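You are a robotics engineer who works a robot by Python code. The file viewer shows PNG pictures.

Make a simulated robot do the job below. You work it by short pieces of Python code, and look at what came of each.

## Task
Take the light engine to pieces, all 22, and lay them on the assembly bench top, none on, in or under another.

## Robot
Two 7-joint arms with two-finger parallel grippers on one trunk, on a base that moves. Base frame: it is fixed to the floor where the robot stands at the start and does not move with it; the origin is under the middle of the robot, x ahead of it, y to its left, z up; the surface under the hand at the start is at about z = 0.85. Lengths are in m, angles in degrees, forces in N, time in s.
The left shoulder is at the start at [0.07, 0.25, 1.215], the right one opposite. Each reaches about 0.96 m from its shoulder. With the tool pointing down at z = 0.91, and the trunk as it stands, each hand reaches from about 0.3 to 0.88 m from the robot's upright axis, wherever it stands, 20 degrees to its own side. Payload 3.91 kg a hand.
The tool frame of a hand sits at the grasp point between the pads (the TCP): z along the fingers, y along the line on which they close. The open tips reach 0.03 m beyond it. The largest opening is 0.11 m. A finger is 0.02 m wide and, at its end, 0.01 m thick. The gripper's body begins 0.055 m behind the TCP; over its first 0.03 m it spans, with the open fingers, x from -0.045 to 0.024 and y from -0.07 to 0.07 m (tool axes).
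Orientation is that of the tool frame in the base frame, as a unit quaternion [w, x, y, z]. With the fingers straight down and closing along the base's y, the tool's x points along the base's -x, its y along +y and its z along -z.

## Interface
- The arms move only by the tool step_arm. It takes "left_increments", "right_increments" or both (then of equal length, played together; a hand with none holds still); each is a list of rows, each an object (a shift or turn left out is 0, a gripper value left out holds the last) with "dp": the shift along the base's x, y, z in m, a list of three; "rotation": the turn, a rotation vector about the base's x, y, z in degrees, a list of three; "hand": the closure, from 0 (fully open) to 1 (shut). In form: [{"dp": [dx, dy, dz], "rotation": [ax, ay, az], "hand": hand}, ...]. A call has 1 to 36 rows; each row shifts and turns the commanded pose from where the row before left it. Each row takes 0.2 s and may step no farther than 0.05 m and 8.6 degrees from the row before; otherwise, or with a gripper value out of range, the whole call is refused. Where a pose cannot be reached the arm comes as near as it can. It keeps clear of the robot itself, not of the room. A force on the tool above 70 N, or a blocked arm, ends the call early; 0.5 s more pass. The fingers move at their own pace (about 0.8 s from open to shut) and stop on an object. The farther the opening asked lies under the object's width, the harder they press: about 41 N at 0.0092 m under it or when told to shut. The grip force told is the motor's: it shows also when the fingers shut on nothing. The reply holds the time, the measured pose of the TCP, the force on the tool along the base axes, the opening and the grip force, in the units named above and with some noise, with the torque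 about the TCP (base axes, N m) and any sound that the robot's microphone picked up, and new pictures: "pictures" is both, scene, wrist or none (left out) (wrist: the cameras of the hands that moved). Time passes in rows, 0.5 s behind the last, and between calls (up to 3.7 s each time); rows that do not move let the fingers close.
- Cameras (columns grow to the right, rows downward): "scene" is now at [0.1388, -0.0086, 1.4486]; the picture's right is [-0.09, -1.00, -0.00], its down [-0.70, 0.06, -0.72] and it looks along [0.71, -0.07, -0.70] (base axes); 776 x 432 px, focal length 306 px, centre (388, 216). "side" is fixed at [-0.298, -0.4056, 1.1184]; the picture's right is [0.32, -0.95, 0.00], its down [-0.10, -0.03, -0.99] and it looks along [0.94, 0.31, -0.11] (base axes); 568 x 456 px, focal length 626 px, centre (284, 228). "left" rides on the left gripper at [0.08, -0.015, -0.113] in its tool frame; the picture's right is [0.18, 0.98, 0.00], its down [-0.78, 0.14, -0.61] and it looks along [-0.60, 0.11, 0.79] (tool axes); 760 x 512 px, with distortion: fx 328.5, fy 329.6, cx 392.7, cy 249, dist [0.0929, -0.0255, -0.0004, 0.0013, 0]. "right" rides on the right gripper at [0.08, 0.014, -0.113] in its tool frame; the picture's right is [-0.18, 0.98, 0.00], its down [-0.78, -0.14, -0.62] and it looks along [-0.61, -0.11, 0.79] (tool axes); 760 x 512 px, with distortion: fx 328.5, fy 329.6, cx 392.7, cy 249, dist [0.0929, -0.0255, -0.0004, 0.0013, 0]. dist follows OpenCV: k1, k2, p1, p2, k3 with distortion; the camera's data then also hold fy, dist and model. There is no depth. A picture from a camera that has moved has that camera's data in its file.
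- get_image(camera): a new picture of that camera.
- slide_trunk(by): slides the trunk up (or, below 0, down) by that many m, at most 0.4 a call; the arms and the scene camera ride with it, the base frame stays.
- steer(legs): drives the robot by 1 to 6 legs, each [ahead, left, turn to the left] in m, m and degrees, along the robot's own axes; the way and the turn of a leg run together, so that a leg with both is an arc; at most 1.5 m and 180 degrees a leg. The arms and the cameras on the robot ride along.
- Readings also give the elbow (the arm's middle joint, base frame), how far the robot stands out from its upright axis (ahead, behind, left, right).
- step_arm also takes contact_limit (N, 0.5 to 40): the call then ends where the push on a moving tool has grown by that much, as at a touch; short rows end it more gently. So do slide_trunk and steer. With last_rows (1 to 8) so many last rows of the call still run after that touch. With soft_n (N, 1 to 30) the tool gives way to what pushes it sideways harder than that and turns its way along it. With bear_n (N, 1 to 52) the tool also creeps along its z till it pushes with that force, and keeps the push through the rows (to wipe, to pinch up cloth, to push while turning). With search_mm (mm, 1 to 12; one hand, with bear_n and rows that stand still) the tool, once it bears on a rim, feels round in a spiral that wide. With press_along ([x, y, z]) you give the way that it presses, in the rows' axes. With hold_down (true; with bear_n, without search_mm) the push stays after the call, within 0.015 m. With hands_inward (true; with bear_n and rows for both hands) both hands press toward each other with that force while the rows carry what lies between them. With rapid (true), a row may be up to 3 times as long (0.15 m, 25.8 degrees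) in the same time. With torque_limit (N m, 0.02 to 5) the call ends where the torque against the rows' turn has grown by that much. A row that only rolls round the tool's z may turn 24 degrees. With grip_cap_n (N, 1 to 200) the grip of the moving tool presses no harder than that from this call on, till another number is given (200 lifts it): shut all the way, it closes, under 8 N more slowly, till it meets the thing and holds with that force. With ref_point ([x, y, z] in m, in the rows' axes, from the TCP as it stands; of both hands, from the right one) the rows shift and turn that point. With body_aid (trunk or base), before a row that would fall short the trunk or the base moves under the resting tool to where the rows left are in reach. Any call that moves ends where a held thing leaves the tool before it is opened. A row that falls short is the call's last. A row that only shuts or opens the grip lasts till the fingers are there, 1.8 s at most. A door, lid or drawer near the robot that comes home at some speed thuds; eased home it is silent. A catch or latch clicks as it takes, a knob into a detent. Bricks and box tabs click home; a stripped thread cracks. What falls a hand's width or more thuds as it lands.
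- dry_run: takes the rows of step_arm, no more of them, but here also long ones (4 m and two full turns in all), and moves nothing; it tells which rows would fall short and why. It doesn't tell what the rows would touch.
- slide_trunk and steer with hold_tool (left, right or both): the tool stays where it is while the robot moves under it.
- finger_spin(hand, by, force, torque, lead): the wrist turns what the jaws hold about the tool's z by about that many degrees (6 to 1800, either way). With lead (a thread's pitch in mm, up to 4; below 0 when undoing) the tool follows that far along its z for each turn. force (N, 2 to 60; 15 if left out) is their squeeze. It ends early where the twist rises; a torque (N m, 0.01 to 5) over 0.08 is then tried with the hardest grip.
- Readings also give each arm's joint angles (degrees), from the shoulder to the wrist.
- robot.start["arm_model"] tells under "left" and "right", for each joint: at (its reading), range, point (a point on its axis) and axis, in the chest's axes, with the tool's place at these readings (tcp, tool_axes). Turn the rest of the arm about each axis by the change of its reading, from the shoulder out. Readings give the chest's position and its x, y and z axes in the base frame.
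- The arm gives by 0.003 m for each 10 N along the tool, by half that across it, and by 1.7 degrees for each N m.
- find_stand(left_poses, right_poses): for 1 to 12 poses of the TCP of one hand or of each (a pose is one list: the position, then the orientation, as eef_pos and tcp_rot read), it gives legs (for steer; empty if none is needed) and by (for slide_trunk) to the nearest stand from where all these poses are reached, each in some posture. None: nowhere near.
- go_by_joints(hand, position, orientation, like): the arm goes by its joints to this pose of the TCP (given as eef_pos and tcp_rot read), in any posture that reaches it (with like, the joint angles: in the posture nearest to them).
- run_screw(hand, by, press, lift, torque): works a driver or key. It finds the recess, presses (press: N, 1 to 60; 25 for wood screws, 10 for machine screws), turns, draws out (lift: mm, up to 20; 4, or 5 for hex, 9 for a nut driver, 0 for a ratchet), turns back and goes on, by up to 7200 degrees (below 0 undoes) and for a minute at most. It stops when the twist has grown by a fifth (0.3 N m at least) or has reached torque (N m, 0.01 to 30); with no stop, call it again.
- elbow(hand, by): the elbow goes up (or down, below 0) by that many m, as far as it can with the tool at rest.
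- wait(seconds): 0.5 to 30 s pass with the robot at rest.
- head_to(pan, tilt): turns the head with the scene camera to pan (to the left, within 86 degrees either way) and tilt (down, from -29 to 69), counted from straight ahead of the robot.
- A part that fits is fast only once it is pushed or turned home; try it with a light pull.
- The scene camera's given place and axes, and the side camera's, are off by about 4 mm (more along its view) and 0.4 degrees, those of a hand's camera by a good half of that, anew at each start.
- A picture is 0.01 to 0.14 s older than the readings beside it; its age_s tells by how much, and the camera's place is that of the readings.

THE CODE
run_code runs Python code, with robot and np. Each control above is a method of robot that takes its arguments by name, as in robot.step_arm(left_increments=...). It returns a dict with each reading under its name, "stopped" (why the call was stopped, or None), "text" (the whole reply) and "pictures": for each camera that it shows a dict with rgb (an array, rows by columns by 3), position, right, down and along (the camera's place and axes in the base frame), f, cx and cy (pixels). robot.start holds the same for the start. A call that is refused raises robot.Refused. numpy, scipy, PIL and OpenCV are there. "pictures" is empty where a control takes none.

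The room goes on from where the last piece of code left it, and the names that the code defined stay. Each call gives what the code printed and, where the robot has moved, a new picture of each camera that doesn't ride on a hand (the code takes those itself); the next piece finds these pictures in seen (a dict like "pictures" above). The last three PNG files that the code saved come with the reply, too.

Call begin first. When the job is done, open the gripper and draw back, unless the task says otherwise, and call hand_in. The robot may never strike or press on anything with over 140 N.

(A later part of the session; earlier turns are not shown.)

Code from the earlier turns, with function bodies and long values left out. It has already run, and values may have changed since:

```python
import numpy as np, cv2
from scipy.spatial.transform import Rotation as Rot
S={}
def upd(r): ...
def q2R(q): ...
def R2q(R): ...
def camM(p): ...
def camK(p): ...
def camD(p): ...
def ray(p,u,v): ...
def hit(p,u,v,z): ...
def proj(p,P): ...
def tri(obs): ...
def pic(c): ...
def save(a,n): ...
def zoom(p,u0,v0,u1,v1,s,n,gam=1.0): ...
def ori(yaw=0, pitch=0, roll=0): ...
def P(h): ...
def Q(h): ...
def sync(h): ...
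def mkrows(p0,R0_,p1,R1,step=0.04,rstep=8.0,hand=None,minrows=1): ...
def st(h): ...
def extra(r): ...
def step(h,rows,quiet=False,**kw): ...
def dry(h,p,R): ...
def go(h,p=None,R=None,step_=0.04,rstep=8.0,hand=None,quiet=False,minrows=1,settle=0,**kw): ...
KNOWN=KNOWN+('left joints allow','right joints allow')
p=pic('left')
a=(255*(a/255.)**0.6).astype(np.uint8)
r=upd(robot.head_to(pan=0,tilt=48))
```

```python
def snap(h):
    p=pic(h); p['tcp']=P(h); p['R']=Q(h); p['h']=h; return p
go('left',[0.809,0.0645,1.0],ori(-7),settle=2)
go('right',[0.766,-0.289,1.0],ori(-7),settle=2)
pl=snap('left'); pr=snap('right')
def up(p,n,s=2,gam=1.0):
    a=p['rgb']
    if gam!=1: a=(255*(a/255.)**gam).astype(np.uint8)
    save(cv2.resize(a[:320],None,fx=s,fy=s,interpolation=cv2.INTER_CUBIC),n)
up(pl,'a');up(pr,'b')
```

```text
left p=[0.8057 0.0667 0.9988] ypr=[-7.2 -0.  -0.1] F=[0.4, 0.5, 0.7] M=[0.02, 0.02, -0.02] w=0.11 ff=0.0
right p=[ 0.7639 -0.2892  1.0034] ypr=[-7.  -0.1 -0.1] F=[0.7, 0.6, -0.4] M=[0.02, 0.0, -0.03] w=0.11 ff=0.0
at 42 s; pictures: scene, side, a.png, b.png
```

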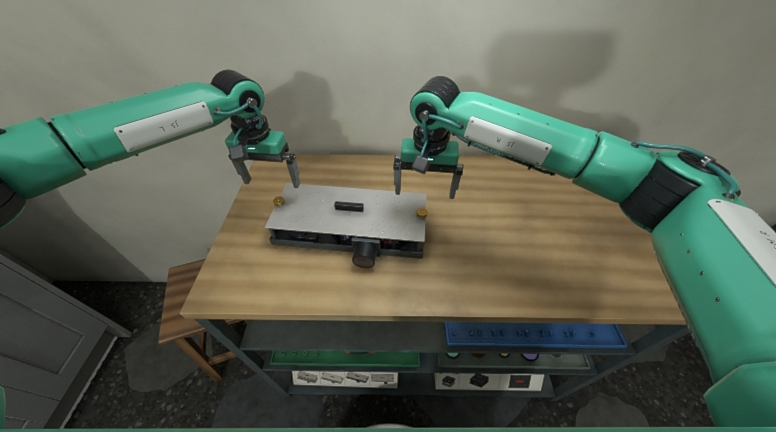

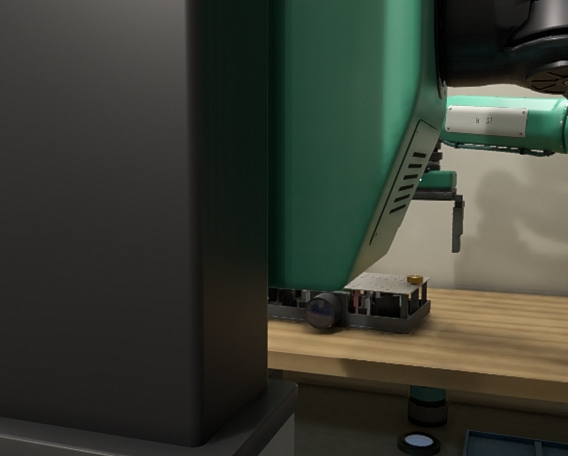

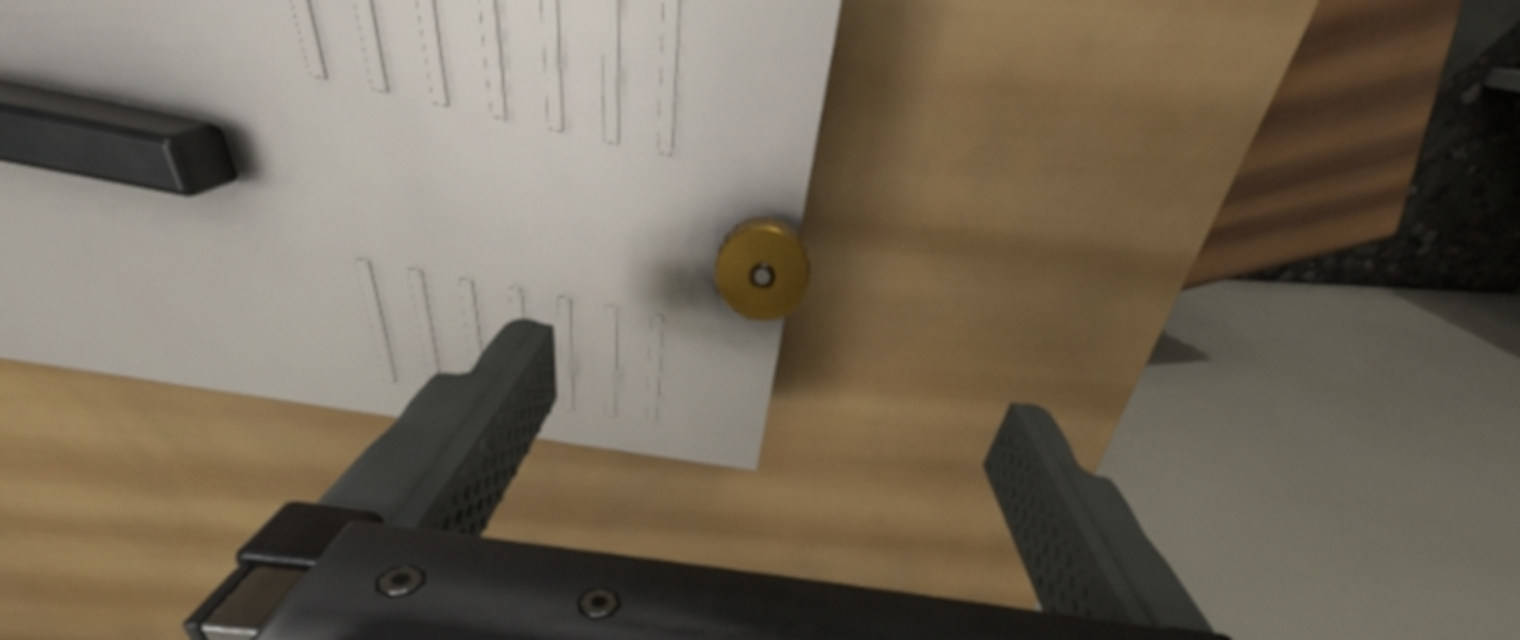

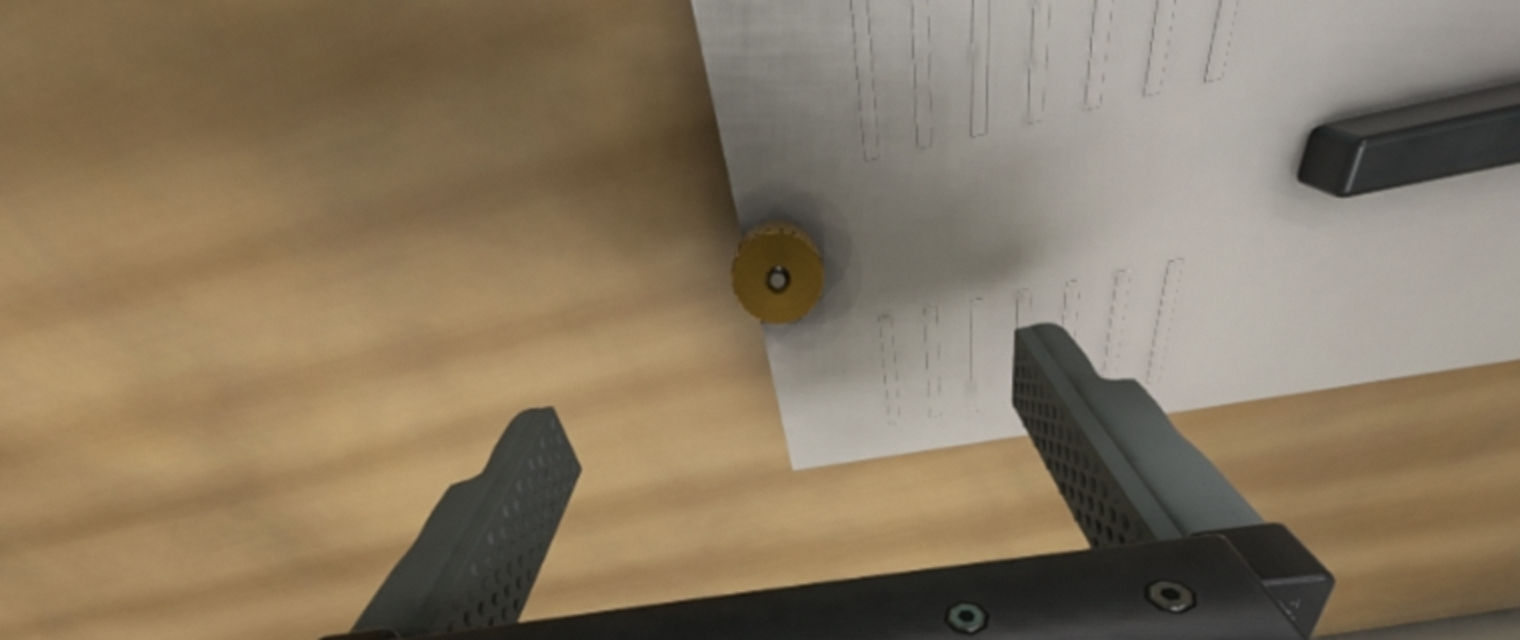

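```python
for i in range(5):
    upd(robot.wait(seconds=0.5)); p=pic('left'); print(P('left'),P('right'),S['left_tcp_rot'],p['position'],p['along'])
CAL={'left':[],'right':[]}
def calviews(h,c,lst):
    for dx,dy,z,yaw,pit in lst:
        go(h,[c[0]+dx,c[1]+dy,z],ori(yaw,pit),settle=2,quiet=True)
        print(st(h),np.round(P(h)-[c[0]+dx,c[1]+dy,z],4))
        CAL[h].append(snap(h))
go('right',[0.72,-0.5,1.05],ori(0))
calviews('left',(0.809,0.0645),[(0,0,0.975,-7,0),(0,0,0.975,-50,0),(0,0,0.975,-97,0),(0,0,0.975,-140,0),(0,0,1.04,-97,0),(0,0,0.975,35,0),(0,0,0.975,80,0),(0,0,1.05,30,0),(0,0.03,1.05,-7,0),(0.03,-0.03,0.98,-7,0),(-0.01,0.0,0.98,-7,25)])
```

```text
[0.8076 0.0668 0.9979] [ 0.7639 -0.2891  1.0034] [0.0, 0.063, 0.998, -0.002] [0.7246 0.0637 1.1122] [ 0.6136  0.0322 -0.789 ]
[0.8076 0.0668 0.9979] [ 0.7639 -0.289   1.0034] [0.0, 0.063, 0.998, -0.002] [0.7246 0.0637 1.1123] [ 0.6136  0.0322 -0.789 ]
[0.8076 0.0668 0.9979] [ 0.7639 -0.289   1.0034] [0.0, 0.063, 0.998, -0.002] [0.7247 0.0637 1.1123] [ 0.6136  0.0322 -0.789 ]
[0.8076 0.0668 0.9979] [ 0.7639 -0.289   1.0034] [0.0, 0.063, 0.998, -0.002] [0.7246 0.0637 1.1123] [ 0.6136  0.0322 -0.789 ]
[0.8076 0.0668 0.9979] [ 0.7639 -0.2891  1.0034] [0.0, 0.063, 0.998, -0.002] [0.7247 0.0637 1.1123] [ 0.6136  0.0322 -0.789 ]
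right p=[ 0.7197 -0.5015  1.0498] ypr=[0.  0.  0.2] F=[-0.7, 0.1, -0.5] M=[0.02, 0.01, 0.0] w=0.11 ff=0.1
left p=[0.8074 0.0644 0.9746] ypr=[-7.2 -0.  -0.1] F=[-0.4, 0.3, -0.6] M=[0.0, 0.01, 0.01] w=0.11 ff=0.1 [-0.0016 -0.0001 -0.0004]
  >> None ['left hand out of reach, approached as far as the arm can: row 5 (row 5: joint 7 at its end (1 is at the shoulder); short by 0.001 m and 7.0 degrees)']
left p=[0.8082 0.063  0.9753] ypr=[-34.1   0.2   0.2] F=[0.5, 0.1, -0.4] M=[0.01, 0.03, 0.0] w=0.11 ff=0.1 [-0.0008 -0.0015  0.0003]
  >> None ['left hand out of reach, approached as far as the arm can: row 1 (row 1: joint 7 at its end (1 is at the shoulder); short by 0.0 m and 8.0 degrees)']
left p=[0.8085 0.063  0.9752] ypr=[-33.8   0.4   0.1] F=[-0.5, -0.1, -0.5] M=[0.04, -0.02, -0.01] w=0.11 ff=0.0 [-0.0005 -0.0015  0.0002]
  >> None ['left hand out of reach, approached as far as the arm can: row 1 (row 1: joint 7 at its end (1 is at the shoulder); short by 0.001 m and 8.0 degrees)']
left p=[0.8084 0.063  0.9752] ypr=[-33.8   0.4   0.1] F=[0.2, 0.0, 0.6] M=[0.01, 0.01, 0.02] w=0.11 ff=0.1 [-0.0006 -0.0015  0.0002]
  >> None ['left hand out of reach, approached as far as the arm can: row 1 (row 1: joint 7 at its end (1 is at the shoulder); short by 0.008 m and 8.0 degrees)']
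left p=[0.8084 0.0629 0.9752] ypr=[-33.8   0.4   0.1] F=[0.5, 0.0, -0.1] M=[-0.01, -0.02, 0.0] w=0.11 ff=0.0 [-0.0006 -0.0016 -0.0648]
left p=[0.8104 0.0659 0.9761] ypr=[35.  -0.1  0.1] F=[-0.8, 0.3, 1.0] M=[0.01, -0.02, 0.02] w=0.11 ff=0.1 [0.0014 0.0014 0.0011]
left p=[0.808  0.0646 0.9748] ypr=[79.8 -0.3  0.4] F=[0.1, 0.3, -0.4] M=[0.0, -0.01, 0.01] w=0.11 ff=0.1 [-0.001   0.0001 -0.0002]
left p=[0.8085 0.063  1.0481] ypr=[30.   0.3 -0.4] F=[-0.4, -1.4, 0.2] M=[0.0, 0.01, 0.04] w=0.11 ff=0.0 [-0.0005 -0.0015 -0.0019]
left p=[0.8083 0.0941 1.0487] ypr=[-7.  -0.3  0.4] F=[0.0, 0.2, -0.4] M=[0.03, -0.02, 0.01] w=0.11 ff=0.1 [-0.0007 -0.0004 -0.0013]
left p=[0.8398 0.0356 0.9811] ypr=[-6.9  0.1 -0.2] F=[-0.1, 0.3, -0.1] M=[0.0, 0.0, 0.01] w=0.11 ff=0.1 [0.0008 0.0011 0.0011]
left p=[0.7996 0.0641 0.9795] ypr=[ -7.  -25.1   0.3] F=[0.0, -0.9, 0.1] M=[0.0, -0.03, 0.01] w=0.11 ff=0.0 [ 0.0006 -0.0004 -0.0005]
at 60 s; pictures: scene, side
```

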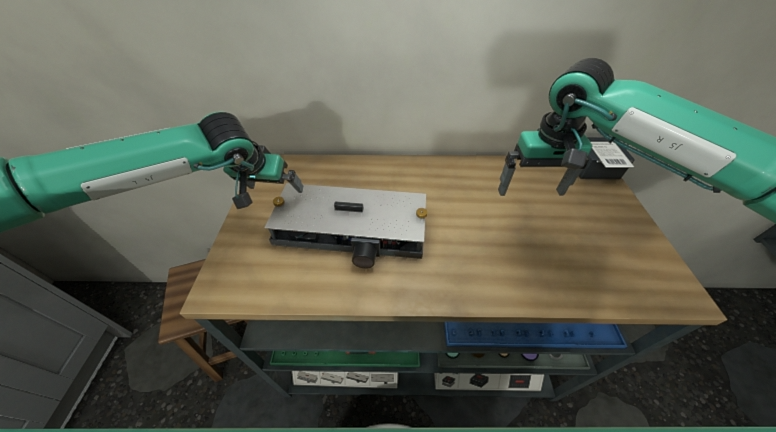

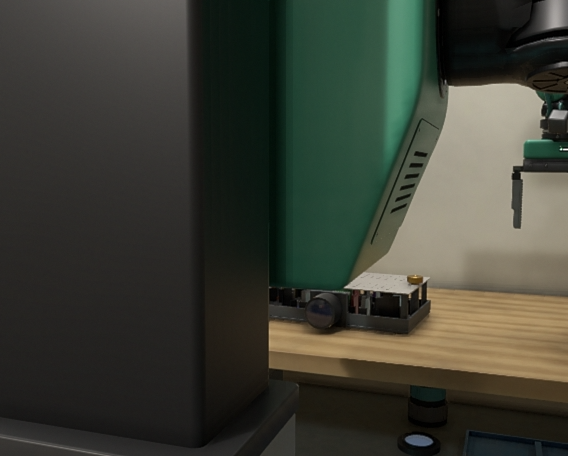

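```python
calviews('left',(0.809,0.0645),[(0,0,0.98,60,0),(0,0,0.975,125,0),(0,0,0.975,173,0),(0,0,1.04,173,0),(0,0,1.04,83,0)])
go('left',[0.75,0.15,1.05],ori(20))
calviews('right',(0.766,-0.289),[(0,0,1.0,-7,0),(0,0,0.975,-7,0),(0,0,0.975,25,0),(0,0,0.975,-50,0),(0,0,0.975,-97,0),(0,0,0.975,-140,0),(0,0,0.975,-185,0),(0,0,1.04,-185,0),(0,0,1.04,-97,0),(0,-0.03,1.05,-7,0),(0.03,0.03,0.98,-7,0),(-0.01,0.0,0.98,-7,25)])
go('right',[0.766,-0.289,1.0],ori(-7))
def sheet(ims,n,cols=6):
    h,w=ims[0].shape[:2]; rows=(len(ims)+cols-1)//cols
    A=np.zeros((rows*h,cols*w,3),np.uint8)
    for i,a in enumerate(ims): A[i//cols*h:(i//cols+1)*h,i%cols*w:(i%cols+1)*w]=a
    save(A,n)
def patch(p,uv,r=32,s=4):
    a=cv2.getRectSubPix(p['rgb'],(2*r+1,2*r+1),(float(uv[0]),float(uv[1])))
    return cv2.resize(a,None,fx=s,fy=s,interpolation=cv2.INTER_CUBIC)
NUT={'left':np.array([0.809,0.0645,0.922]),'right':np.array([0.766,-0.289,0.922])}
for h in CAL: sheet([patch(p,proj(p,NUT[h]),36,3) for p in CAL[h]],'cal'+h)
```

```text
left p=[0.8094 0.0641 0.9793] ypr=[60.1  0.3 -0.1] F=[0.3, 0.3, 0.2] M=[0.0, 0.01, 0.0] w=0.11 ff=0.0 [ 0.0004 -0.0004 -0.0007]
left p=[0.8092 0.0639 0.9765] ypr=[125.   -0.2  -0. ] F=[0.9, 1.0, 0.0] M=[0.02, 0.02, -0.03] w=0.11 ff=0.1 [ 0.0002 -0.0006  0.0015]
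left p=[0.8088 0.0656 0.9754] ypr=[172.8  -0.4  -0.1] F=[-1.2, -0.2, 0.5] M=[0.0, 0.01, 0.02] w=0.11 ff=0.1 [-0.0002  0.0011  0.0004]
left p=[0.8099 0.0652 1.0411] ypr=[172.8   0.1  -0.2] F=[-0.9, 0.8, 0.1] M=[0.01, 0.0, -0.01] w=0.11 ff=0.2 [0.0009 0.0007 0.0011]
left p=[0.8069 0.0628 1.039 ] ypr=[83.   0.5  0.1] F=[-0.2, -0.5, -0.4] M=[-0.03, 0.0, -0.01] w=0.11 ff=0.0 [-0.0021 -0.0017 -0.001 ]
left p=[0.7507 0.1501 1.0524] ypr=[20.1 -0.2 -0.3] F=[-0.6, 0.7, 0.0] M=[0.0, -0.01, 0.01] w=0.11 ff=0.1
right p=[ 0.7657 -0.2891  0.9968] ypr=[-6.8  0.1 -0. ] F=[0.2, 1.0, -0.9] M=[0.01, 0.0, 0.01] w=0.11 ff=0.2 [-0.0003 -0.0001 -0.0032]
right p=[ 0.7689 -0.2881  0.9742] ypr=[-7.3 -0.2  0. ] F=[0.5, 0.5, -0.3] M=[0.01, -0.02, 0.0] w=0.11 ff=0.0 [ 0.0029  0.0009 -0.0008]
right p=[ 0.7635 -0.2882  0.9766] ypr=[25.2  0.2 -0.2] F=[0.1, 0.7, -0.7] M=[0.01, 0.01, -0.01] w=0.11 ff=0.1 [-0.0025  0.0008  0.0016]
right p=[ 0.7679 -0.2902  0.9765] ypr=[-50.1  -0.2   0.1] F=[0.9, 0.1, 0.2] M=[-0.03, -0.01, -0.01] w=0.11 ff=0.0 [ 0.0019 -0.0012  0.0015]
right p=[ 0.7656 -0.289   0.9742] ypr=[-97.1   0.1  -0.1] F=[-0.5, -0.7, -0.4] M=[-0.01, 0.02, 0.01] w=0.11 ff=0.1 [-0.0004  0.     -0.0008]
right p=[ 0.7659 -0.2894  0.9748] ypr=[-140.1   -0.3    0. ] F=[-0.6, 0.2, 0.0] M=[0.04, 0.02, -0.03] w=0.11 ff=0.1 [-0.0001 -0.0004 -0.0002]
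right p=[ 0.7663 -0.2874  0.9748] ypr=[175.2   0.2   0.3] F=[0.1, -0.3, 0.2] M=[-0.01, 0.0, 0.03] w=0.11 ff=0.0 [ 0.0003  0.0016 -0.0002]
right p=[ 0.7657 -0.29    1.0396] ypr=[175.2  -0.   -0.2] F=[-0.5, 0.0, -0.4] M=[0.05, 0.0, 0.0] w=0.11 ff=0.1 [-0.0003 -0.001  -0.0004]
right p=[ 0.7662 -0.2892  1.0381] ypr=[-97.   -0.1   0.1] F=[0.4, 0.4, 0.1] M=[-0.02, -0.01, 0.01] w=0.11 ff=0.1 [ 0.0002 -0.0002 -0.0019]
right p=[ 0.7664 -0.3192  1.0523] ypr=[-6.9  0.3 -0.1] F=[1.3, 0.6, 0.9] M=[-0.01, 0.05, 0.02] w=0.11 ff=0.1 [ 0.0004 -0.0002  0.0023]
right p=[ 0.7954 -0.2596  0.9797] ypr=[-7.1 -0.1 -0.1] F=[-0.9, -0.2, 0.7] M=[-0.04, -0.01, -0.02] w=0.11 ff=0.1 [-0.0006 -0.0006 -0.0003]
right p=[ 0.7569 -0.2883  0.9787] ypr=[ -7.4 -24.7   0.4] F=[-0.5, 0.2, 0.4] M=[-0.01, 0.01, 0.01] w=0.11 ff=0.1 [ 0.0009  0.0007 -0.0013]
right p=[ 0.7646 -0.289   0.9996] ypr=[-6.8 -0.2  0. ] F=[-1.0, -0.5, 0.4] M=[-0.01, -0.01, 0.02] w=0.11 ff=0.1
at 95 s; pictures: scene, side, calleft.png, calright.png
```

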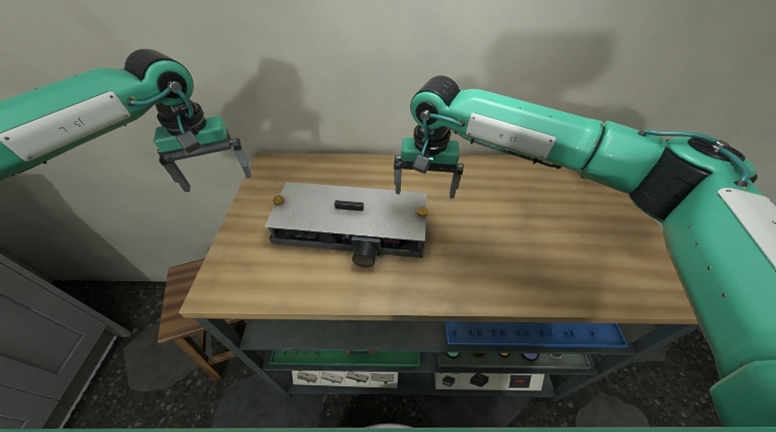

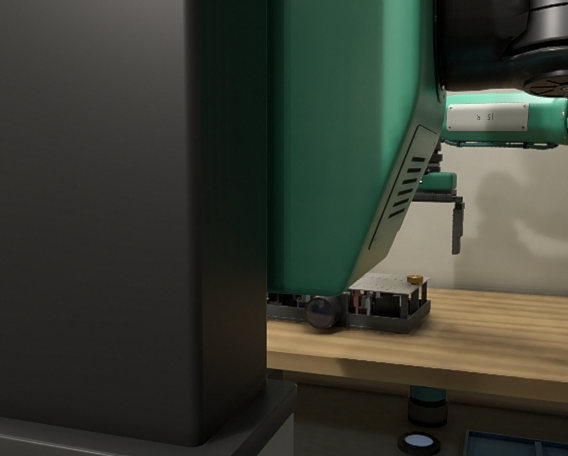

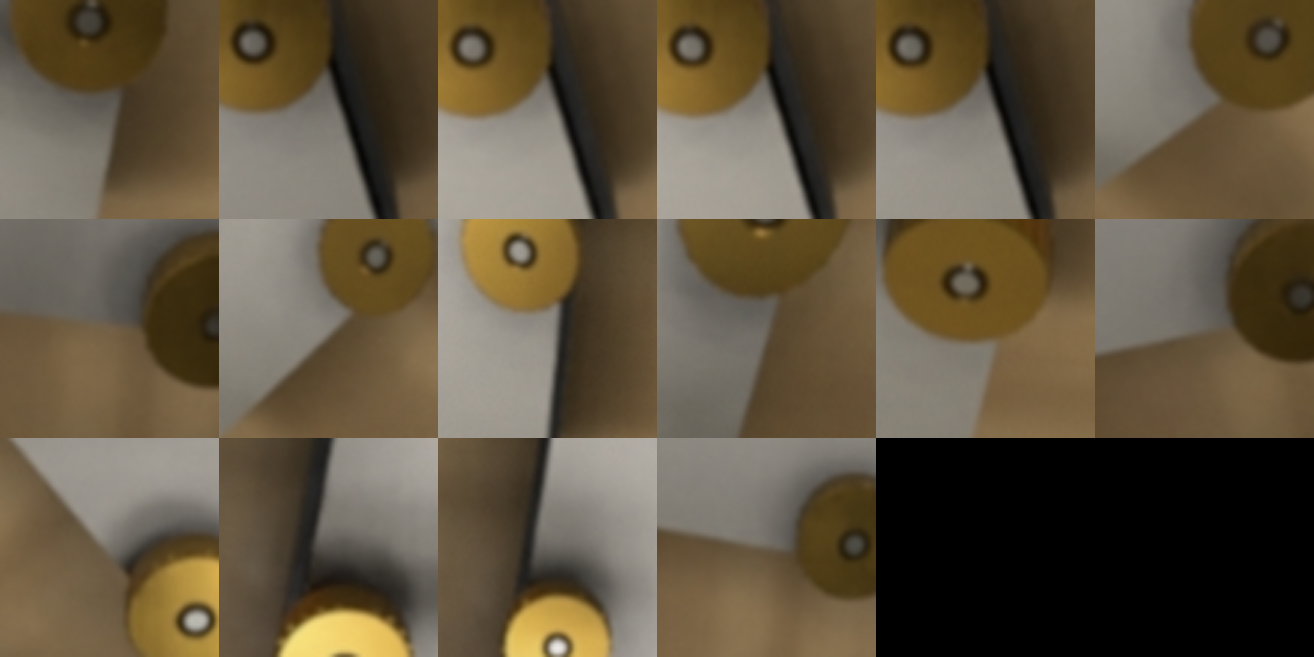

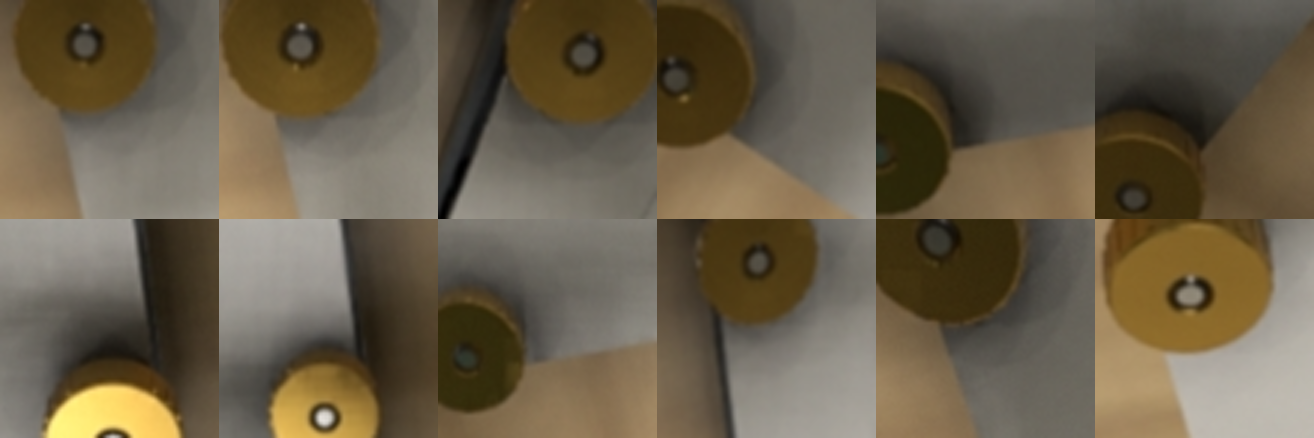

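```python
def fromsheet(h,i,x,y):
    p=CAL[h][i]; c=proj(p,NUT[h]); return (p,c[0]+((x%219)+.5)/3-.5-36,c[1]+((y%219)+.5)/3-.5-36)
NL=tri([fromsheet('left',0,89,21),fromsheet('left',6,213,326),fromsheet('left',12,196,620),fromsheet('left',14,557,648)]);print(NL)
NR=tri([fromsheet('right',1,300,46),fromsheet('right',4,882,153),fromsheet('right',7,324,417),fromsheet('right',5,1134,198)]);print(NR)
NUT={'left':NL[0],'right':NR[0]}
def findstud(p,uv,rad):
    # ring template on blue/sat channel
    a=patch(p,uv,16,6).astype(np.float32)
    g=a.sum(2)
    n=a.shape[0]; yy,xx=np.mgrid[-60:61,-60:61]; rr=np.hypot(xx,yy)/6
    best=None
    T=np.exp(-((rr-rad)/1.2)**2); M=(rr<rad+2.5).astype(np.float32)
    T=(T-(T*M).sum()/M.sum())*M
    c=cv2.filter2D(g,-1,-T.astype(np.float32))
    m=n//2; w=40; sub=c[m-w:m+w,m-w:m+w]; j,i=np.unravel_index(sub.argmax(),sub.shape)
    return np.array([uv[0]+(m-w+i+.5)/6-.5-16,uv[1]+(m-w+j+.5)/6-.5-16])
OBS={}
for h in CAL:
    OBS[h]=[];ims=[]
    for p in CAL[h]:
        d=np.linalg.norm(NUT[h]-p['position']); uv=findstud(p,proj(p,NUT[h]),0.0029*328/d*1.05)
        OBS[h].append((p,uv)); a=patch(p,uv,18,6); cv2.drawMarker(a,(111,111),(255,0,0),cv2.MARKER_CROSS,14,1); ims.append(a)
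    sheet(ims,'cal'+h)
    print(tri([(p,*uv) for p,uv in OBS[h]]))
```

```text
(array([0.7896, 0.0604, 0.9303]), [array([0.6, 0.9]), array([2.5, 0.6]), array([0.6, 0.5]), array([ 0.8, -2.1])])
(array([ 0.7491, -0.2855,  0.9335]), [array([ 5.7, -1.2]), array([ 1.4, -1.7]), array([2.7, 1. ]), array([2.4, 2. ])])
(array([0.7894, 0.0599, 0.9315]), [array([-0.3,  1.2]), array([1.1, 0.7]), array([ 1.1, -1. ]), array([ 1.3, -0.7]), array([ 1.3, -0.7]), array([ 0.6, -0.4]), array([1.9, 1.8]), array([-2.3,  1.4]), array([ 0.1, -0.5]), array([0.8, 0.5]), array([-2.2, -1.6]), array([-0., -1.]), array([1.9, 1.3]), array([ 0.8, -0.6]), array([ 1.5, -0.8]), array([0.2, 0.7])])
(array([ 0.7486, -0.2864,  0.9329]), [array([ 3.4, -1.5]), array([ 3.7, -2.2]), array([ 2. , -1.6]), array([2.3, 0.2]), array([2.3, 0.6]), array([3.6, 3.3]), array([ 2.6, -1. ]), array([4. , 0.8]), array([ 1. , -0.1]), array([ 2.6, -1.1]), array([ 0.7, -0.5]), array([0.8, 1.3])])
at 95 s; pictures: calleft.png, calright.png
```

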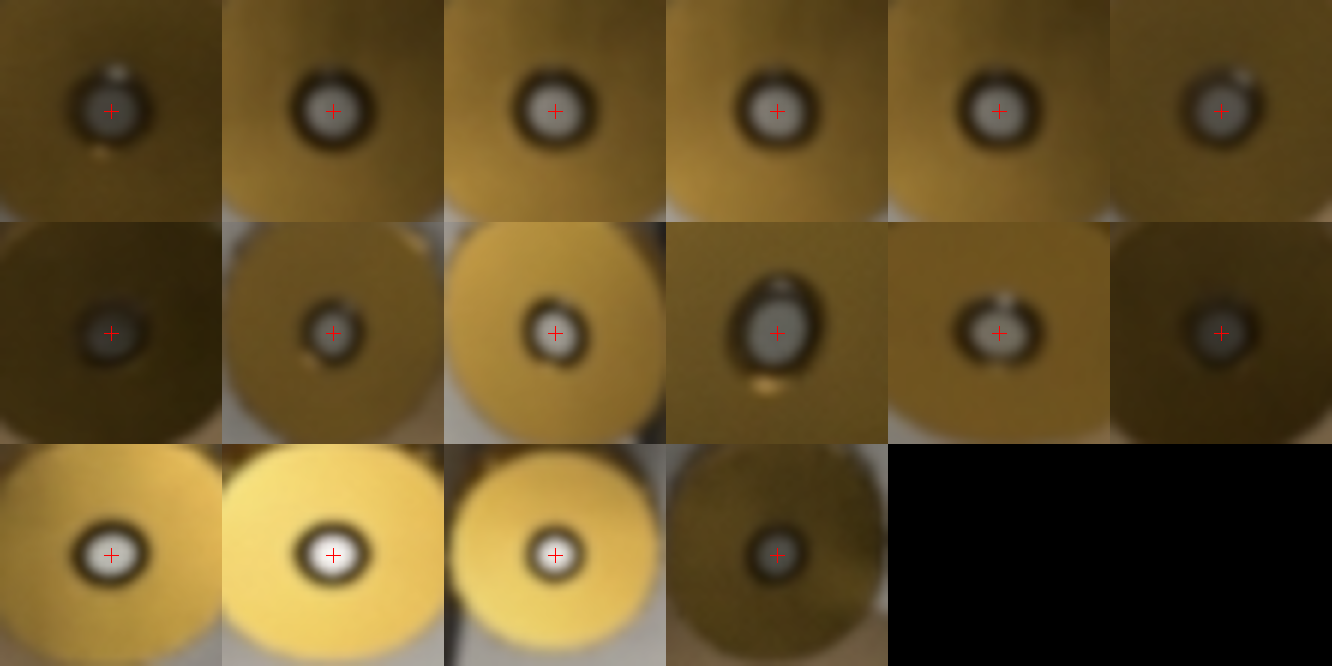

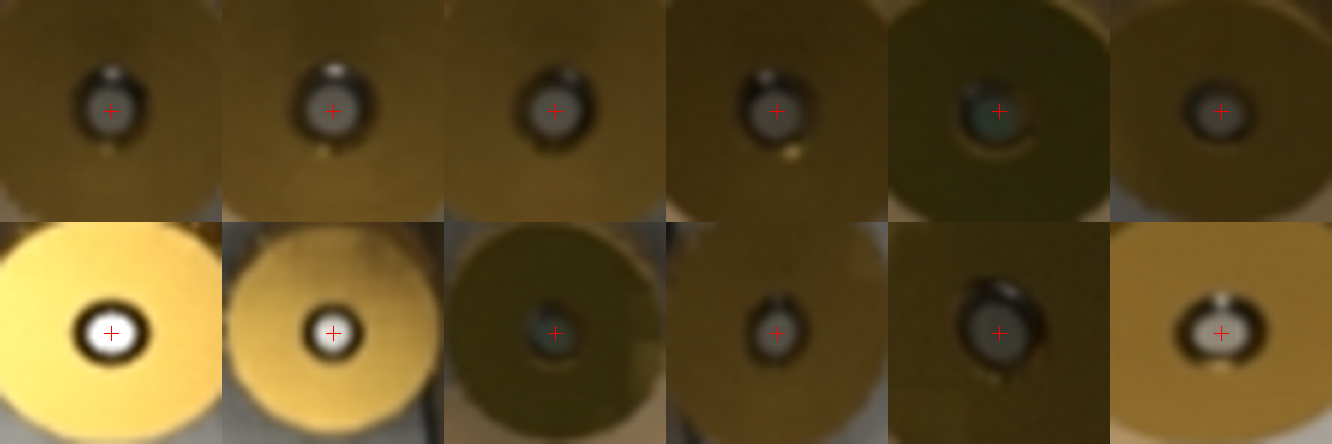

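```python
from scipy.optimize import least_squares
def corr(p,d):
    q=dict(p); M=camM(p); q['position']=np.array(p['position'])+M.T@d[:3]
    M2=Rot.from_rotvec(d[3:]).as_matrix().T@M
    q['right'],q['down'],q['along']=M2; return q
DEL={}
for h in CAL:
    def res(x):
        o=[(proj(corr(p,x[3:]),x[:3])-uv)/1.0 for p,uv in OBS[h]]
        return np.concatenate(o+[x[3:6]/0.002,x[6:]/np.radians(0.25)])
    s=least_squares(res,np.r_[NUT[h],np.zeros(6)],x_scale=1e-3)
    print(h,s.x[:3],s.x[3:6]*1000,np.degrees(s.x[6:]),np.round(s.fun[:-6],1))
    DEL[h]=s.x[3:]; NUT[h]=s.x[:3]
    p=CAL[h][1]
    for dd in (np.zeros(6),DEL[h]):
        print([np.round(2*proj(corr(p,dd),p['tcp']+p['R'].apply([a,b,0.03]))+.5) for b in(-.055,.055) for a in (.01,-.01)])
```

```text
left [0.7893 0.06   0.9324] [ 0.5758  0.3654 -0.9321] [-0.0879 -0.0724 -0.0433] [-0.7  1.1  0.7  0.5  0.7 -1.2  0.8 -0.9  0.8 -0.9  0.1 -0.2  1.3  2.  -2.5  1.3 -0.1 -0.8  0.3  0.4 -2.8 -0.8 -0.5 -0.9  1.2  1.4  0.  -0.7  1.
 -0.9 -0.1  0.7]
[array([556., 323.]), array([560., 400.]), array([1014.,  400.]), array([984., 466.])]
[array([556., 321.]), array([559., 398.]), array([1012.,  399.]), array([982., 464.])]
right [ 0.7491 -0.286   0.9308] [ 1.1311 -0.8488 -0.1267] [ 0.029   0.1577 -0.031 ] [ 1.4 -0.4  1.6 -1.3 -0.7 -0.3  0.6  0.1  0.1 -0.3  0.6  2.2 -1.2 -1.8  0.9  0.6 -1.  -0.5  0.4  0.3 -0.5  0.8 -1.7  0.5]
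[array([568., 402.]), array([597., 467.]), array([1024.,  327.]), array([1019.,  403.])]
[array([562., 406.]), array([591., 471.]), array([1016.,  332.]), array([1013.,  407.])]
at 95 s; pictures: none, as the robot has not moved
```

```python
TIP={'left':np.array([(552,326),(555,398),(1011,404),(984,465)])/2-.25,'right':np.array([(552,407),(581,468),(1015,331),(1013,402)])/2-.25}
for h in CAL:
    p1=CAL[h][1]
    def res(x):
        o=[(proj(corr(p,x[3:9]),x[:3])-uv)/1.1 for p,uv in OBS[h]]
        t=np.array([proj(corr(p1,x[3:9]),p1['tcp']+p1['R'].apply([a*x[10],b*x[9],0.03])) for b in(-1,1) for a in (1,-1)])
        return np.concatenate(o+[((t-TIP[h])/0.7).ravel(),x[3:6]/0.002,x[6:9]/np.radians(0.25),[(x[9]-0.0555)/0.001]])
    s=least_squares(res,np.r_[NUT[h],np.zeros(6),0.055,0.01],x_scale=1e-3)
    print(h,s.x[:3],s.x[3:6]*1000,np.degrees(s.x[6:9]),s.x[9:],np.round(s.fun[:-7],1))
    DEL[h]=s.x[3:9]; NUT[h]=s.x[:3]
def snap(h):
    p=corr(pic(h),DEL[h]); p['tcp']=P(h); p['R']=Q(h); p['h']=h; return p
for h in CAL: CAL[h]=[corr(p,DEL[h]) for p in CAL[h]]
d=NUT['left']-NUT['right']; print(np.linalg.norm(d),np.degrees(np.arctan2(-d[0],d[1])))
EC=(NUT['left']+NUT['right'])/2; EC[2]=0; EY=np.degrees(np.arctan2(-d[0],d[1]))
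ER=Rot.from_euler('z',EY,degrees=True)
def E2B(a,b,z): return EC+ER.apply([a,b,z])
def B2E(p): return ER.inv().apply(np.array(p)-EC)
def ortho(p,z,a0,a1,b0,b1,res=0.0003,gam=0.7,grid=0.01,frame='E'):
    # picture: up = +a (away from robot), left = +b
    A=np.arange(a1,a0,-res); B=np.arange(b1,b0,-res); bb,aa=np.meshgrid(B,A)
    X=np.stack([aa,bb,np.full_like(aa,z)],-1).reshape(-1,3)
    if frame=='E': X=EC+ER.apply(X)
    uv=proj(p,X).reshape(len(A),len(B),2).astype(np.float32)
    im=cv2.remap(p['rgb'],uv[...,0],uv[...,1],cv2.INTER_CUBIC)
    im=np.ascontiguousarray((255*(im/255.)**gam).astype(np.uint8))
    if grid:
        for a in np.arange(np.ceil(a0/grid)*grid,a1,grid):
            y=int(round((a1-a)/res)); cv2.line(im,(0,y),(8,y),(255,255,0),1); cv2.putText(im,f'{a*1000:.0f}',(10,y+4),0,0.4,(255,255,0),1)
            for b in np.arange(np.ceil(b0/grid)*grid,b1,grid): cv2.circle(im,(int(round((b1-b)/res)),y),1,(0,255,255),-1)
        for b in np.arange(np.ceil(b0/grid)*grid,b1,grid):
            x=int(round((b1-b)/res)); cv2.line(im,(x,0),(x,8),(255,255,0),1); cv2.putText(im,f'{b*1000:.0f}',(x-12,20),0,0.35,(255,255,0),1)
    return im
save(np.hstack([ortho(CAL['left'][i],0.915,-0.1,0.1,0.0,0.22,0.0004) for i in (8,14,15)]),'a')
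save(np.hstack([ortho(CAL['right'][i],0.915,-0.1,0.1,-0.22,0.0,0.0004) for i in (9,7,8)]),'b')
```

```text
left [0.7893 0.0601 0.9314] [ 0.7536 -0.4599 -0.3378] [-0.1323 -0.0571 -0.0794] [0.0554 0.0093] [-0.9  1.   0.3  0.4  0.3 -1.1  0.5 -0.8  0.5 -0.8 -0.1 -0.   0.9  2.1 -2.4  1.3 -0.2 -0.8  0.   0.6 -2.6 -1.5 -0.7 -0.5  0.7  1.5 -0.5 -0.4  0.5
 -0.7 -0.3  0.8  0.4  0.   0.6 -0.4  1.  -0.1  0.2 -0. ]
right [ 0.7494 -0.2858  0.9315] [ 2.0263 -0.014  -0.5049] [ 0.1376  0.1294 -0.1097] [0.0563 0.0094] [ 0.5 -0.2  0.6 -1.  -1.8  0.1 -0.2 -0.2 -0.9 -1.  -0.8  1.3 -2.8 -2.1 -0.5  0.3 -1.5 -0.9 -0.2  0.7 -1.2  0.9 -2.3  1.   2.2 -0.3  1.4 -0.2  2.
  0.3  0.9  0.6]
0.34821433516001293 -6.576519510783985
at 95 s; pictures: a.png, b.png
```

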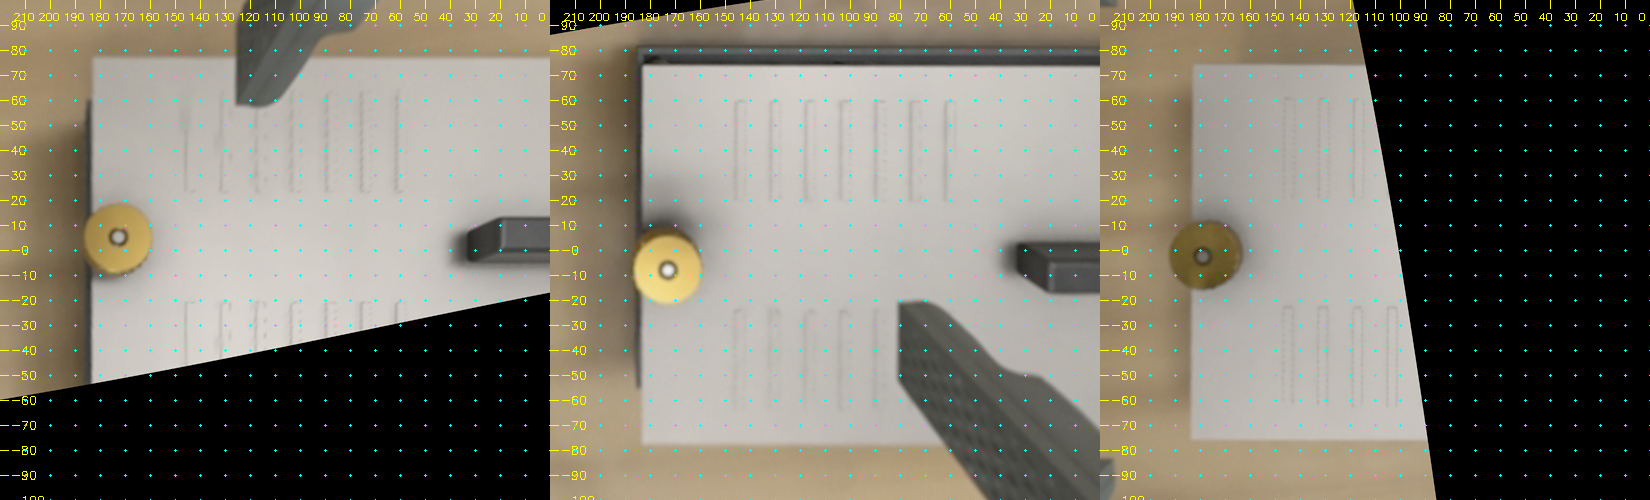

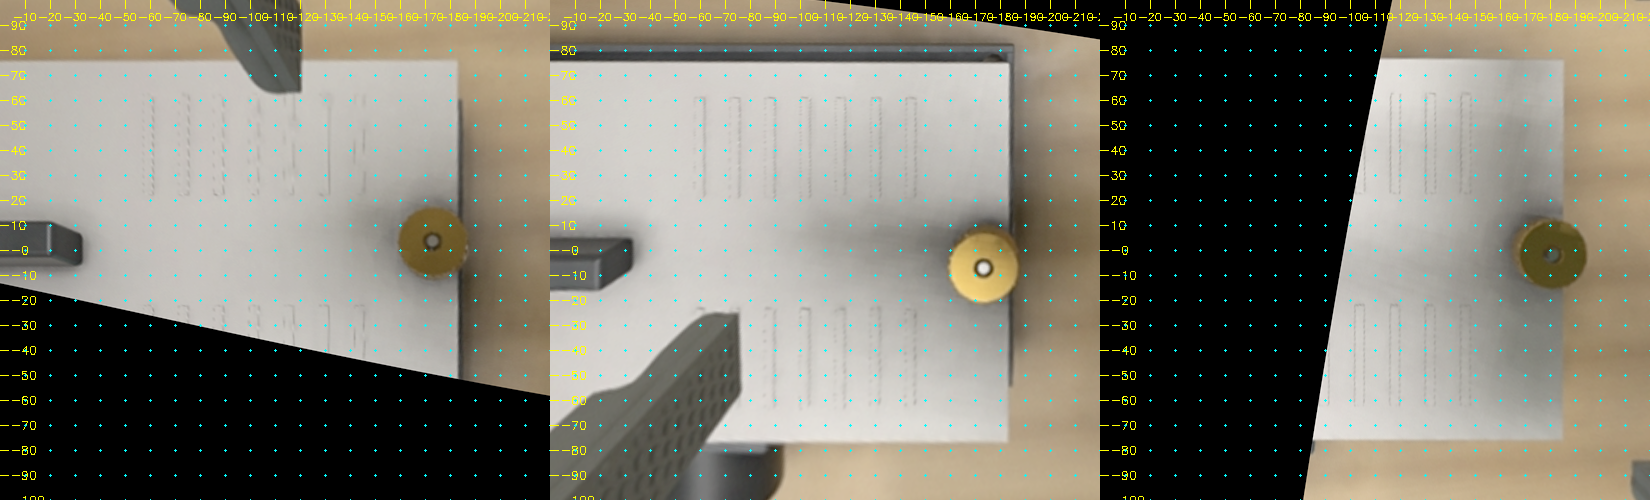

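```python
def fine(h,p,R=None,tol=0.0005,n=3,quiet=False,**kw):
    R=Q(h) if R is None else R; p=np.array(p,float)
    r=go(h,p,R,quiet=True,settle=1,**kw)
    for i in range(n):
        if r['stopped']: break
        e=np.linalg.norm(P(h)-p); er=(R*Q(h).inv()).magnitude()*57.3
        if e<tol and er<0.4: break
        if e>0.01: print('big err',e); break
        r=go(h,p,R,quiet=True,settle=1)
    if not quiet: print(st(h),'err mm',np.round((P(h)-p)*1000,1))
    return r
def hw(w): return float(np.clip(1-w/0.11,0,1))
def grip(h,w,quiet=False,n=2,**kw):
    return step(h,[{'hand':hw(w)}]+[{}]*n,quiet=quiet,**kw)
go('right',[0.66,-0.45,0.97],ori(-7),hand=hw(0.03))
fine('right',[0.66,-0.45,0.895],ori(-7))
r=go('right',[0.66,-0.45,0.865],ori(-7),step_=0.001,contact_limit=3)
upd(robot.wait(seconds=1)); print(st('right'))
go('right',P('right')+[0,0,0.08])
```

```text
right p=[ 0.6609 -0.4494  0.9715] ypr=[-7.2 -0.  -0.2] F=[0.8, -0.9, 0.0] M=[0.01, 0.01, -0.03] w=0.0303 ff=0.0
right p=[ 0.6601 -0.4495  0.8949] ypr=[-6.8  0.2 -0.4] F=[0.2, 0.9, -0.1] M=[0.01, -0.01, -0.01] w=0.0303 ff=0.1 err mm [ 0.1  0.5 -0.1]
  >> stopped in row 18 (right hand): the force on the tool changed by as much as was asked; the commanded pose now lies on the row's line, as far along as the tool got ["stopped in row 18 (right hand): the force on the tool changed by as much as was asked; the commanded pose now lies on the row's line, as far along as the tool got"]
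right p=[ 0.6603 -0.4492  0.8795] ypr=[-7.2 -0.1 -0.2] F=[-0.8, 0.1, 0.1] M=[-0.02, 0.0, -0.01] w=0.0303 ff=0.1
right p=[ 0.6604 -0.4491  0.8796] ypr=[-7.2 -0.1 -0.2] F=[-0.7, -0.6, -0.6] M=[-0.02, 0.0, 0.0] w=0.0303 ff=0.0
right p=[ 0.6597 -0.4521  0.9576] ypr=[-7.2 -0.2 -0.2] F=[-0.1, -0.7, 0.1] M=[-0.02, -0.01, -0.01] w=0.0303 ff=0.0
at 106 s; pictures: scene, side
```

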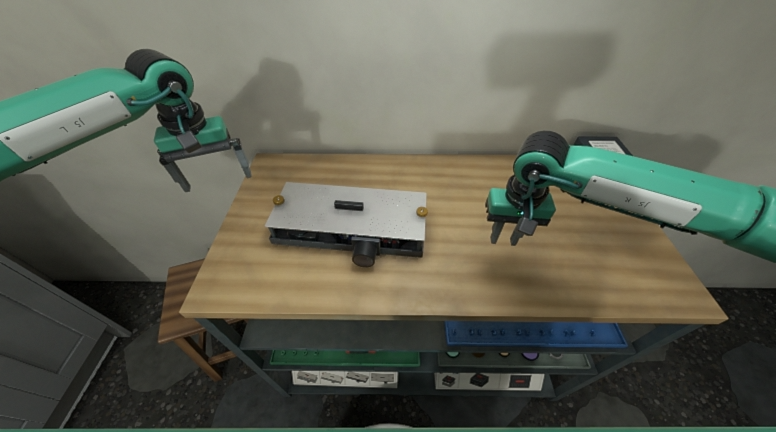

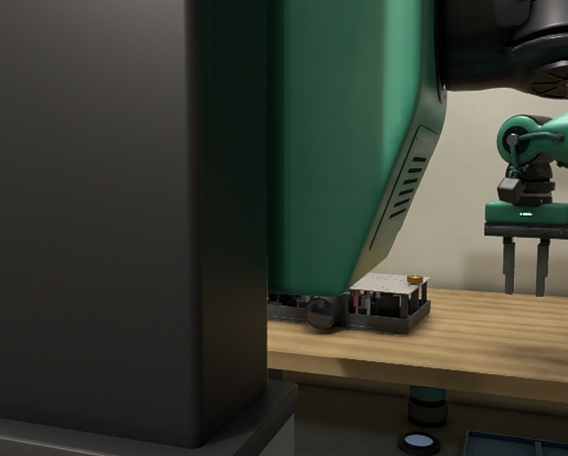

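```python
ZB=0.8495
KNOWN=KNOWN+('stopped in row',)
n=NUT['right']
go('right',[0.70,-0.40,0.99],ori(-50),hand=hw(0.044))
fine('right',[n[0],n[1],0.975],ori(-97))
fine('right',[n[0],n[1],0.9505],ori(-97),step_=0.004,contact_limit=4)
p=snap('right'); up(p,'a',2,0.7)
print(proj(p,n))
```

```text
right p=[ 0.7003 -0.3983  0.9919] ypr=[-50.    0.1  -0. ] F=[-0.5, 0.2, 0.1] M=[0.01, 0.01, -0.02] w=0.0439 ff=0.1
right p=[ 0.7482 -0.2856  0.9749] ypr=[-97.   -0.   -0.2] F=[0.0, 0.8, -0.2] M=[0.05, 0.02, 0.03] w=0.0439 ff=0.0 err mm [-1.2  0.2 -0.1]
right p=[ 0.7495 -0.2882  0.9494] ypr=[-97.1   0.3   0.2] F=[0.1, -0.9, -0.5] M=[-0.01, -0.02, -0.02] w=0.0439 ff=0.1 err mm [ 0.1 -2.4 -1.1]
[386.7006 207.7074]
at 115 s; pictures: scene, side, a.png
```

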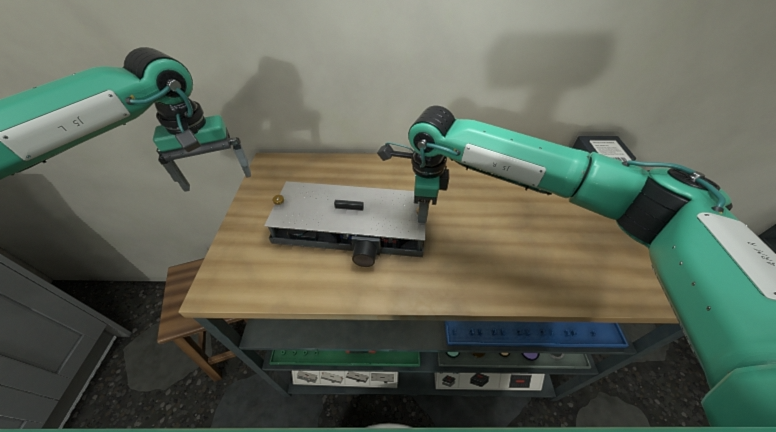

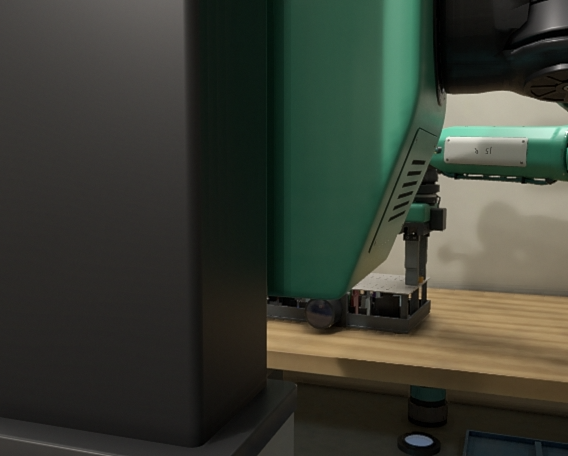

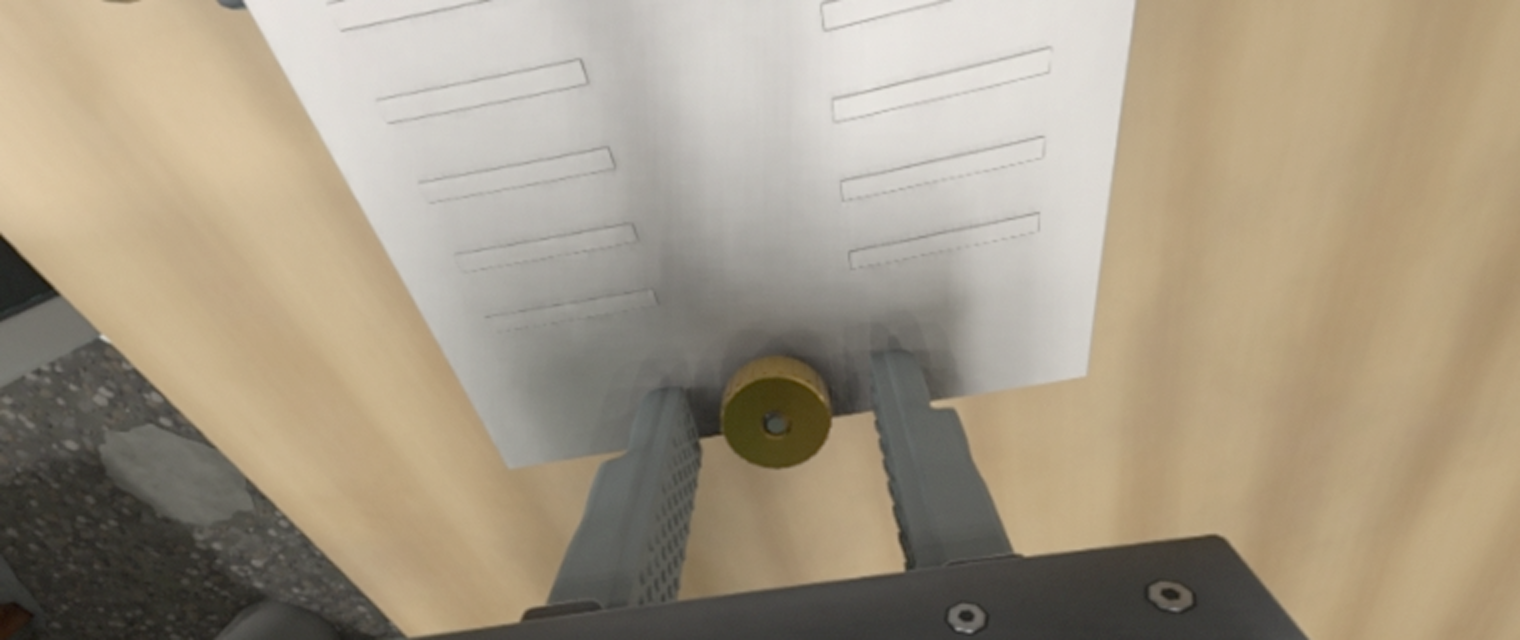

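```python
tgt=np.array([n[0],n[1],0.9505])
for i in range(3):
    upd(robot.wait(seconds=0.5)); print(np.round((P('right')-tgt)*1000,1),S['t'])
e=tgt-P('right')
step('right',[{'dp':list(e)}],quiet=True); print('moved',np.round((P('right')-tgt)*1000,1),S['t'])
for i in range(3):
    upd(robot.wait(seconds=0.5)); print(np.round((P('right')-tgt)*1000,1),S['t'])
```

```text
[ 0.2 -2.4 -1.1] 115.5
[ 0.3 -2.5 -1. ] 116.0
[ 0.3 -2.5 -1. ] 116.5
moved [ 0.9  1.3 -0.2] 117.1
[ 0.9  1.3 -0.2] 117.6
[ 0.9  1.2 -0.2] 118.1
[ 0.9  1.2 -0.2] 118.6
at 119 s; pictures: scene, side
```

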